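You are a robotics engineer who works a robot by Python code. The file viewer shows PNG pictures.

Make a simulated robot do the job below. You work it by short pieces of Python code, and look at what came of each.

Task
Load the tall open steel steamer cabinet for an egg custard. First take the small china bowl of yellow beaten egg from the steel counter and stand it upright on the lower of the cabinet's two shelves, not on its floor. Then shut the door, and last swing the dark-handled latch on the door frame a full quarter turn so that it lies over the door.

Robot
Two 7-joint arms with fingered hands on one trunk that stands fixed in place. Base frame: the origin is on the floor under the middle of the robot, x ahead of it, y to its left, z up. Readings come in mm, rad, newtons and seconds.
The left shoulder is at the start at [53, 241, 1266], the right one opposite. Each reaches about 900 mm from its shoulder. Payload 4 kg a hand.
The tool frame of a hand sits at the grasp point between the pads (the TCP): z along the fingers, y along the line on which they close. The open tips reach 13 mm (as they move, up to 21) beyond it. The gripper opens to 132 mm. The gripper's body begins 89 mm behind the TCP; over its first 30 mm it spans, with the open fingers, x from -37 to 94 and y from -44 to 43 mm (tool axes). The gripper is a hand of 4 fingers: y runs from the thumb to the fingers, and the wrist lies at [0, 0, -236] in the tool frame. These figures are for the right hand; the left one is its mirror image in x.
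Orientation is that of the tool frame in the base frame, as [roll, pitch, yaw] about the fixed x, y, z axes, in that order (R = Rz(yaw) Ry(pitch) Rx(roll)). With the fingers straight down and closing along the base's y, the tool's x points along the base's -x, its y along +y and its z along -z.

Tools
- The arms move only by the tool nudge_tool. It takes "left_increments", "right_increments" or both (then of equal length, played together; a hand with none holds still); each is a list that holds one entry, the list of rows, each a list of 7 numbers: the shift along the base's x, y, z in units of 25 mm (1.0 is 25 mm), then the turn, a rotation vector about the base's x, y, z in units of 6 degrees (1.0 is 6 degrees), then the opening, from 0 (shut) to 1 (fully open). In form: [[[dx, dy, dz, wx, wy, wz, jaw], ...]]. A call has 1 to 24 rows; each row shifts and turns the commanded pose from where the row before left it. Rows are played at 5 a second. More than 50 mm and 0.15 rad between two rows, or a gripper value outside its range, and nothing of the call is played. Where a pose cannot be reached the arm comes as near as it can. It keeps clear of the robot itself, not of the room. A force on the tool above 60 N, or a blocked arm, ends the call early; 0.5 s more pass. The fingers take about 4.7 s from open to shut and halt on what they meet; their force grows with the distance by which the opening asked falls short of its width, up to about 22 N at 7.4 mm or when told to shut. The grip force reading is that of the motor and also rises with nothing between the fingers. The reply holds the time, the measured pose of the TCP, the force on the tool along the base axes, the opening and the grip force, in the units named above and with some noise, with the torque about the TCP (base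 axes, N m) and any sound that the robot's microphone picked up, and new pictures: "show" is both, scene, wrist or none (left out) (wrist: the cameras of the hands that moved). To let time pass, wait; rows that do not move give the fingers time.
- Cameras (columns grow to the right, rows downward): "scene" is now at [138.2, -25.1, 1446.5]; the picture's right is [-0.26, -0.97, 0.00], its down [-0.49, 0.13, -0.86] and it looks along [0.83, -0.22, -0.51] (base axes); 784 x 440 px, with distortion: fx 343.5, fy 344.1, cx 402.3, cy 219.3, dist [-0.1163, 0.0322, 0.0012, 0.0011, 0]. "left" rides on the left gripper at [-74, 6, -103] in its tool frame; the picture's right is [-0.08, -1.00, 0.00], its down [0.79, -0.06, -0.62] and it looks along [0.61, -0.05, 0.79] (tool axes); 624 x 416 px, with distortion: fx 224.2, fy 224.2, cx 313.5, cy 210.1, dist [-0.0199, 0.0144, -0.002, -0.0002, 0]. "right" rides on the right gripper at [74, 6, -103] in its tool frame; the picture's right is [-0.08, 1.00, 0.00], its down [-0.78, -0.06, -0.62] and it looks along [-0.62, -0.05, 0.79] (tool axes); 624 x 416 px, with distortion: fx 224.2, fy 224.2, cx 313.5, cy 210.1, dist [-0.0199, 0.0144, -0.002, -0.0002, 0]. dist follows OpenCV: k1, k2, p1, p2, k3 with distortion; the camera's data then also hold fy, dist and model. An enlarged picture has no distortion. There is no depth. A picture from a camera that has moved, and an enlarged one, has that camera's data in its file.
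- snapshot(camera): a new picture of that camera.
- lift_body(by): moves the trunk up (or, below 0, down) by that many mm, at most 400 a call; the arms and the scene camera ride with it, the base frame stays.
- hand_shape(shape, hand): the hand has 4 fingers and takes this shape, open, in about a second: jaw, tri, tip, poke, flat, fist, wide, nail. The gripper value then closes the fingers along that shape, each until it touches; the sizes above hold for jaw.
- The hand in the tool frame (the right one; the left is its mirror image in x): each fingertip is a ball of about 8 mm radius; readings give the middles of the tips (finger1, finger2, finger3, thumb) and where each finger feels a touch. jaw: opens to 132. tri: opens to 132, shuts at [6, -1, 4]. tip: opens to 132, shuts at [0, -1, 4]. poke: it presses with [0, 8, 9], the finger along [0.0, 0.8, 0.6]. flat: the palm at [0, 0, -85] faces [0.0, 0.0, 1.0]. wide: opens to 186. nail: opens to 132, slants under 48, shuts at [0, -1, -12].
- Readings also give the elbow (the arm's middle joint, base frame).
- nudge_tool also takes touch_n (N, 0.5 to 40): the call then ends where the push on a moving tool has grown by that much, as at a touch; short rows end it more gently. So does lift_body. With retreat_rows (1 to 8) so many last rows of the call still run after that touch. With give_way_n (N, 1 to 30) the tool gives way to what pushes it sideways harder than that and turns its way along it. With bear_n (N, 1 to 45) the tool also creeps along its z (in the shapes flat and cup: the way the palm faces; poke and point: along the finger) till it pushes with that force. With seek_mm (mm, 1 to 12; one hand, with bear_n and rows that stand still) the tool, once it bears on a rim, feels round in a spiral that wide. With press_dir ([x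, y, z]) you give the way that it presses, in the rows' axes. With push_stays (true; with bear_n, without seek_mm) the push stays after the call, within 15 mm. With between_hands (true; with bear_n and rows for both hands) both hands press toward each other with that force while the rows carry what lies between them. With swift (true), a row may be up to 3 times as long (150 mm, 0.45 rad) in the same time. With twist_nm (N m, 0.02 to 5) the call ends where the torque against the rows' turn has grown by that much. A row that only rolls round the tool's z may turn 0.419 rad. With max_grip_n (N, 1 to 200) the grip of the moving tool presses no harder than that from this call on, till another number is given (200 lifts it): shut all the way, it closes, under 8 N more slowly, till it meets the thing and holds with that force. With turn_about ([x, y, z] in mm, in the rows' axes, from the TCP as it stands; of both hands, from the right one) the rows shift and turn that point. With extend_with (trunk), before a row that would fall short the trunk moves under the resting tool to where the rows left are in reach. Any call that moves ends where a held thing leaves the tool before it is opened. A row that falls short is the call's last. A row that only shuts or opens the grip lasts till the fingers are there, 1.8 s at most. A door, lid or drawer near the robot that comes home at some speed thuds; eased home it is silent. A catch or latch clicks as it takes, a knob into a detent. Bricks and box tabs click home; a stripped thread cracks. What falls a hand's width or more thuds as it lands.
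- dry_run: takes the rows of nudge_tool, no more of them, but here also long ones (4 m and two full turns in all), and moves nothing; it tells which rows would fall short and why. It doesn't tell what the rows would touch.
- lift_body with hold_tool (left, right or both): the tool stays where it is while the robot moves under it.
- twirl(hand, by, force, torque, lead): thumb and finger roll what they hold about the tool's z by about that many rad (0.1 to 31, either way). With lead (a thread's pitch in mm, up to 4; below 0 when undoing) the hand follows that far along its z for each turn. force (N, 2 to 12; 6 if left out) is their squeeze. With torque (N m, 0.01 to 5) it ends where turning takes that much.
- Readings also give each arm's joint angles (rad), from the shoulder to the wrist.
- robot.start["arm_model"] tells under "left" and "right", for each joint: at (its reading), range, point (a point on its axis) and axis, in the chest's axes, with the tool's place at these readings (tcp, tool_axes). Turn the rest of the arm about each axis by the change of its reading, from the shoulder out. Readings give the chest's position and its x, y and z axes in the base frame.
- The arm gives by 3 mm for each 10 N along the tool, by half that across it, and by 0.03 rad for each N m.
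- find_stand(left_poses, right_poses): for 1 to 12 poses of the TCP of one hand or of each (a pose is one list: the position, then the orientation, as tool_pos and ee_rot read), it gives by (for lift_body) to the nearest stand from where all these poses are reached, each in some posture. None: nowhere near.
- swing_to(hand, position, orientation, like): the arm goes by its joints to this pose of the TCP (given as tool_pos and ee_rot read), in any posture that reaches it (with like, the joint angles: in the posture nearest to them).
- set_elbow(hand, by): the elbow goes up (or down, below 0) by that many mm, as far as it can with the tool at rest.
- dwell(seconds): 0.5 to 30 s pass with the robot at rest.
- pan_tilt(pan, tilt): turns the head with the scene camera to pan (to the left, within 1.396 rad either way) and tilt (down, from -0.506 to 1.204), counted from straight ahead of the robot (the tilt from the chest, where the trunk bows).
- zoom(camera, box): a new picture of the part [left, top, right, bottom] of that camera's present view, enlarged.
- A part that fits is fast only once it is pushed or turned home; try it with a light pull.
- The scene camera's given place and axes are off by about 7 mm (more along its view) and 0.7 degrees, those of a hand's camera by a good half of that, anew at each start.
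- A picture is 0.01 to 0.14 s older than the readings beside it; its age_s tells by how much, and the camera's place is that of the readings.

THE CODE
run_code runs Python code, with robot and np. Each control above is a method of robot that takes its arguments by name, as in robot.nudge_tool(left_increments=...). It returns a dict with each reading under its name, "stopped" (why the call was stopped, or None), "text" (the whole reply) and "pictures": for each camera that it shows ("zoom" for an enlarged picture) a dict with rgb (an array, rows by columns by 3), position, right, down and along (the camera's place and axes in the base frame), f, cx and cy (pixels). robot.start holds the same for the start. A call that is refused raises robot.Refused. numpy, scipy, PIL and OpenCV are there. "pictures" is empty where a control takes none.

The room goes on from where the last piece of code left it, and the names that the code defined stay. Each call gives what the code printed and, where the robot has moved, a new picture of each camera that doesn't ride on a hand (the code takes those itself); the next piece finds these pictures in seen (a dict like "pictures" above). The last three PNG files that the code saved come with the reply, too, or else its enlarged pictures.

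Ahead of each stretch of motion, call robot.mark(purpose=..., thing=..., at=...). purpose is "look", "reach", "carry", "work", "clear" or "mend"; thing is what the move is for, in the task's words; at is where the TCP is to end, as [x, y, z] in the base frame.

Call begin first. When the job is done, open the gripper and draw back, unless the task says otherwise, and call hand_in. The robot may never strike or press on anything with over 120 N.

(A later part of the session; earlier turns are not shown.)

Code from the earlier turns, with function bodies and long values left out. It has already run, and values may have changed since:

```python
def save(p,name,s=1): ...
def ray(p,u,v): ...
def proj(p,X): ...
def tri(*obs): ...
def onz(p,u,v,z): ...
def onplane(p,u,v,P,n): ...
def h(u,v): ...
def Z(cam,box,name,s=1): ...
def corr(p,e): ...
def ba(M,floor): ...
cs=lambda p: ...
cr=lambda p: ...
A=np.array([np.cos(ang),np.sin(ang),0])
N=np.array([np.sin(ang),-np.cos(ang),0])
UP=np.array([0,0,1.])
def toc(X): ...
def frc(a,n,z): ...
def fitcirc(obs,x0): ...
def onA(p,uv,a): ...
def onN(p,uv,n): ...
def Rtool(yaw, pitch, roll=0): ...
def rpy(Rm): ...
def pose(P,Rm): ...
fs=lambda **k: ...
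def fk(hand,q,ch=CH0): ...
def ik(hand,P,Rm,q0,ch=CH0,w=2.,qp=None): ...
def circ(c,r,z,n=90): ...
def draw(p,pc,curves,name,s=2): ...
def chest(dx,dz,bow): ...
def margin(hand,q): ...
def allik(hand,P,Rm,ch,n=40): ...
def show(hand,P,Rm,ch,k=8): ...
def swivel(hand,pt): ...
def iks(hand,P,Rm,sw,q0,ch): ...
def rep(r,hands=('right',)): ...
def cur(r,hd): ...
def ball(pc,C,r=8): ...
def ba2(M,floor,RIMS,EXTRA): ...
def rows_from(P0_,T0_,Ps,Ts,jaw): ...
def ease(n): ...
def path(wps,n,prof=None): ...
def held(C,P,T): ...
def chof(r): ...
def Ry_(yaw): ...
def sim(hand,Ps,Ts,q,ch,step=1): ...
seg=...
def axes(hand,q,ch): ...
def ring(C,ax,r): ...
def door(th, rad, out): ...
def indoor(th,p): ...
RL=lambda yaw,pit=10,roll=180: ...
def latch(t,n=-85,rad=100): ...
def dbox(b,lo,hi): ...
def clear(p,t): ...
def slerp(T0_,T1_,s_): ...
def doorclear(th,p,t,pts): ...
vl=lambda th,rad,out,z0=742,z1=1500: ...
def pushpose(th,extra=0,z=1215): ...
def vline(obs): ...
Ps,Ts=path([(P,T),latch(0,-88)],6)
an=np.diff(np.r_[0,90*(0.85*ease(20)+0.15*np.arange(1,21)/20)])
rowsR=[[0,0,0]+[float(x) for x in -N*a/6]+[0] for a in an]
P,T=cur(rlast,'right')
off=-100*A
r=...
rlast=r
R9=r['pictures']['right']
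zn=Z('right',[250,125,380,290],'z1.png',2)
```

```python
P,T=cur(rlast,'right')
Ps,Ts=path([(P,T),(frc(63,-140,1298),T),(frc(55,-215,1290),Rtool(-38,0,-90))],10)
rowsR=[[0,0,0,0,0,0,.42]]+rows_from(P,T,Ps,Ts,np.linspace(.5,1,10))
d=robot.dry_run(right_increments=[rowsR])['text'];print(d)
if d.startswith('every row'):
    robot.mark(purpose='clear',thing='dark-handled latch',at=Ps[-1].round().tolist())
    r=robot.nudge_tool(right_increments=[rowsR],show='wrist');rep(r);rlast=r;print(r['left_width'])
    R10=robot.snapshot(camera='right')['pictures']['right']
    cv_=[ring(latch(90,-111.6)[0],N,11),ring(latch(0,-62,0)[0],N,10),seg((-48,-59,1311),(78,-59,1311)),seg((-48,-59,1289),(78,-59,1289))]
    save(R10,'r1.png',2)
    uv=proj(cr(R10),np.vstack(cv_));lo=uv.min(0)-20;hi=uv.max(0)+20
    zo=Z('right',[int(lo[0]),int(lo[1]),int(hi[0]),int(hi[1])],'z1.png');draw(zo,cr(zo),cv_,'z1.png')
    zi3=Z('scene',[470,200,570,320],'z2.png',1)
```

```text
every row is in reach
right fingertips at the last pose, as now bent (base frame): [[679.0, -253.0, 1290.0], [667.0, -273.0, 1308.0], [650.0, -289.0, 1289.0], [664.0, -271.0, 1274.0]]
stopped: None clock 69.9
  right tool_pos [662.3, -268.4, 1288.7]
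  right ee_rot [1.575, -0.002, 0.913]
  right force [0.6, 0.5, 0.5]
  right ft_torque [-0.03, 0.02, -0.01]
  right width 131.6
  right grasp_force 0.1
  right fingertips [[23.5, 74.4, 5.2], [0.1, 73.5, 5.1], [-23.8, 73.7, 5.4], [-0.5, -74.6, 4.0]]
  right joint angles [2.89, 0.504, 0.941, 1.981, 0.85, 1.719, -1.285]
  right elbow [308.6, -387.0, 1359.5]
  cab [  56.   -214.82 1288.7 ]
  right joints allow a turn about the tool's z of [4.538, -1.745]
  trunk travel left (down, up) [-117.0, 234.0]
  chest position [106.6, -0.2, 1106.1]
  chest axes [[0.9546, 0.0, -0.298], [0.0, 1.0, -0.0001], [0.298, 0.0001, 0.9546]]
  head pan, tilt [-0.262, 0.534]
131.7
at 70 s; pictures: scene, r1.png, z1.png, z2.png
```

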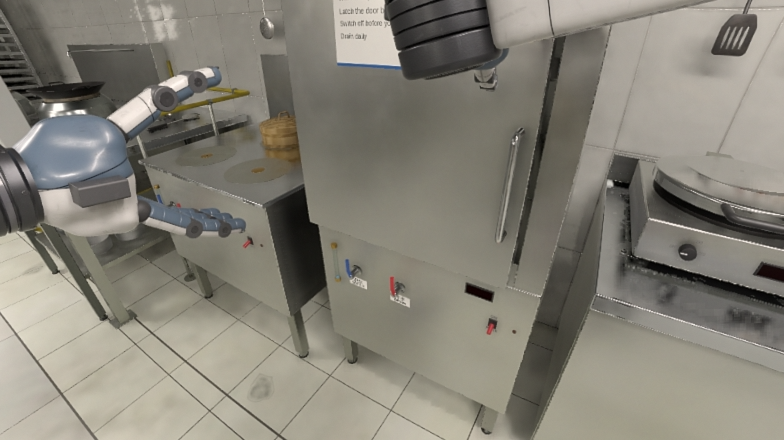

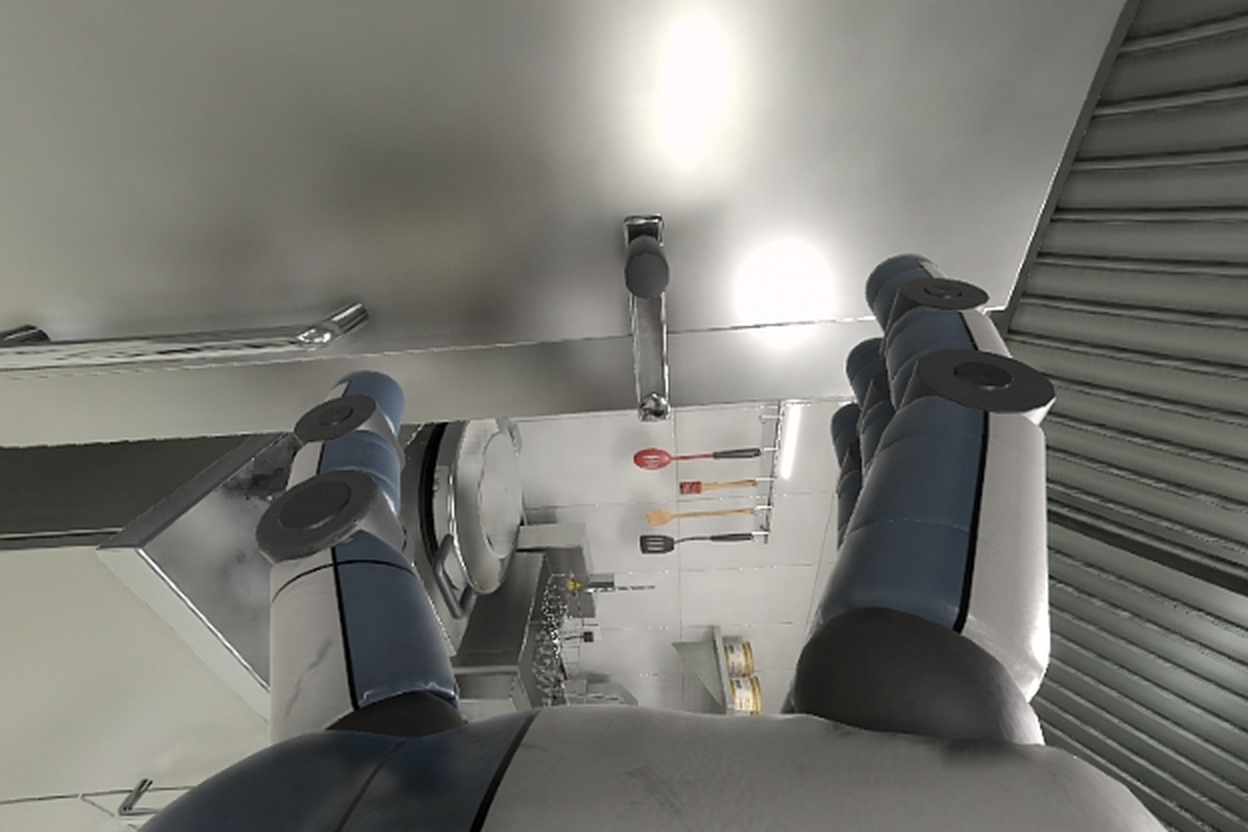

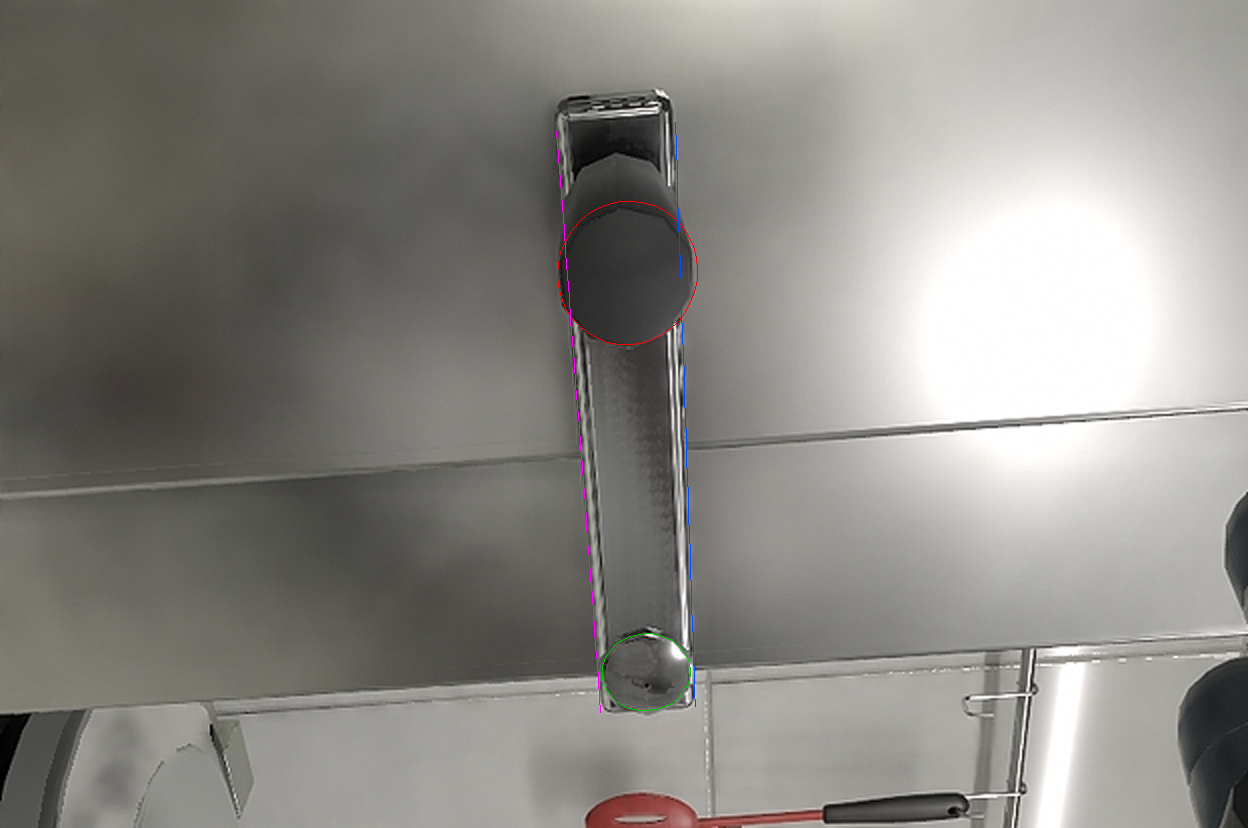

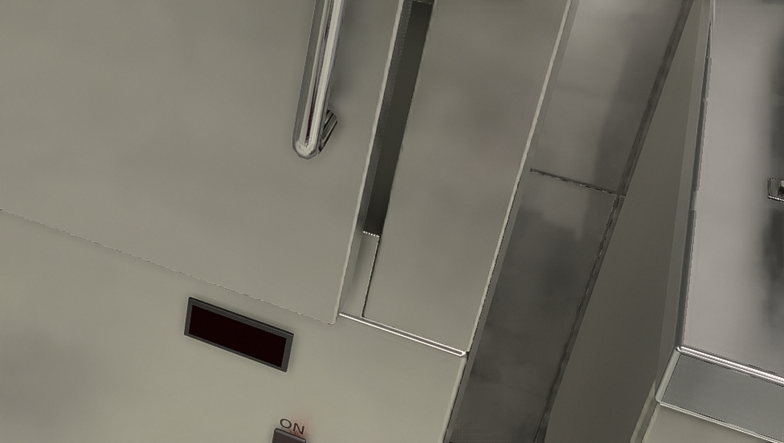

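Request:
hand_in()

```text
Handed in.
```

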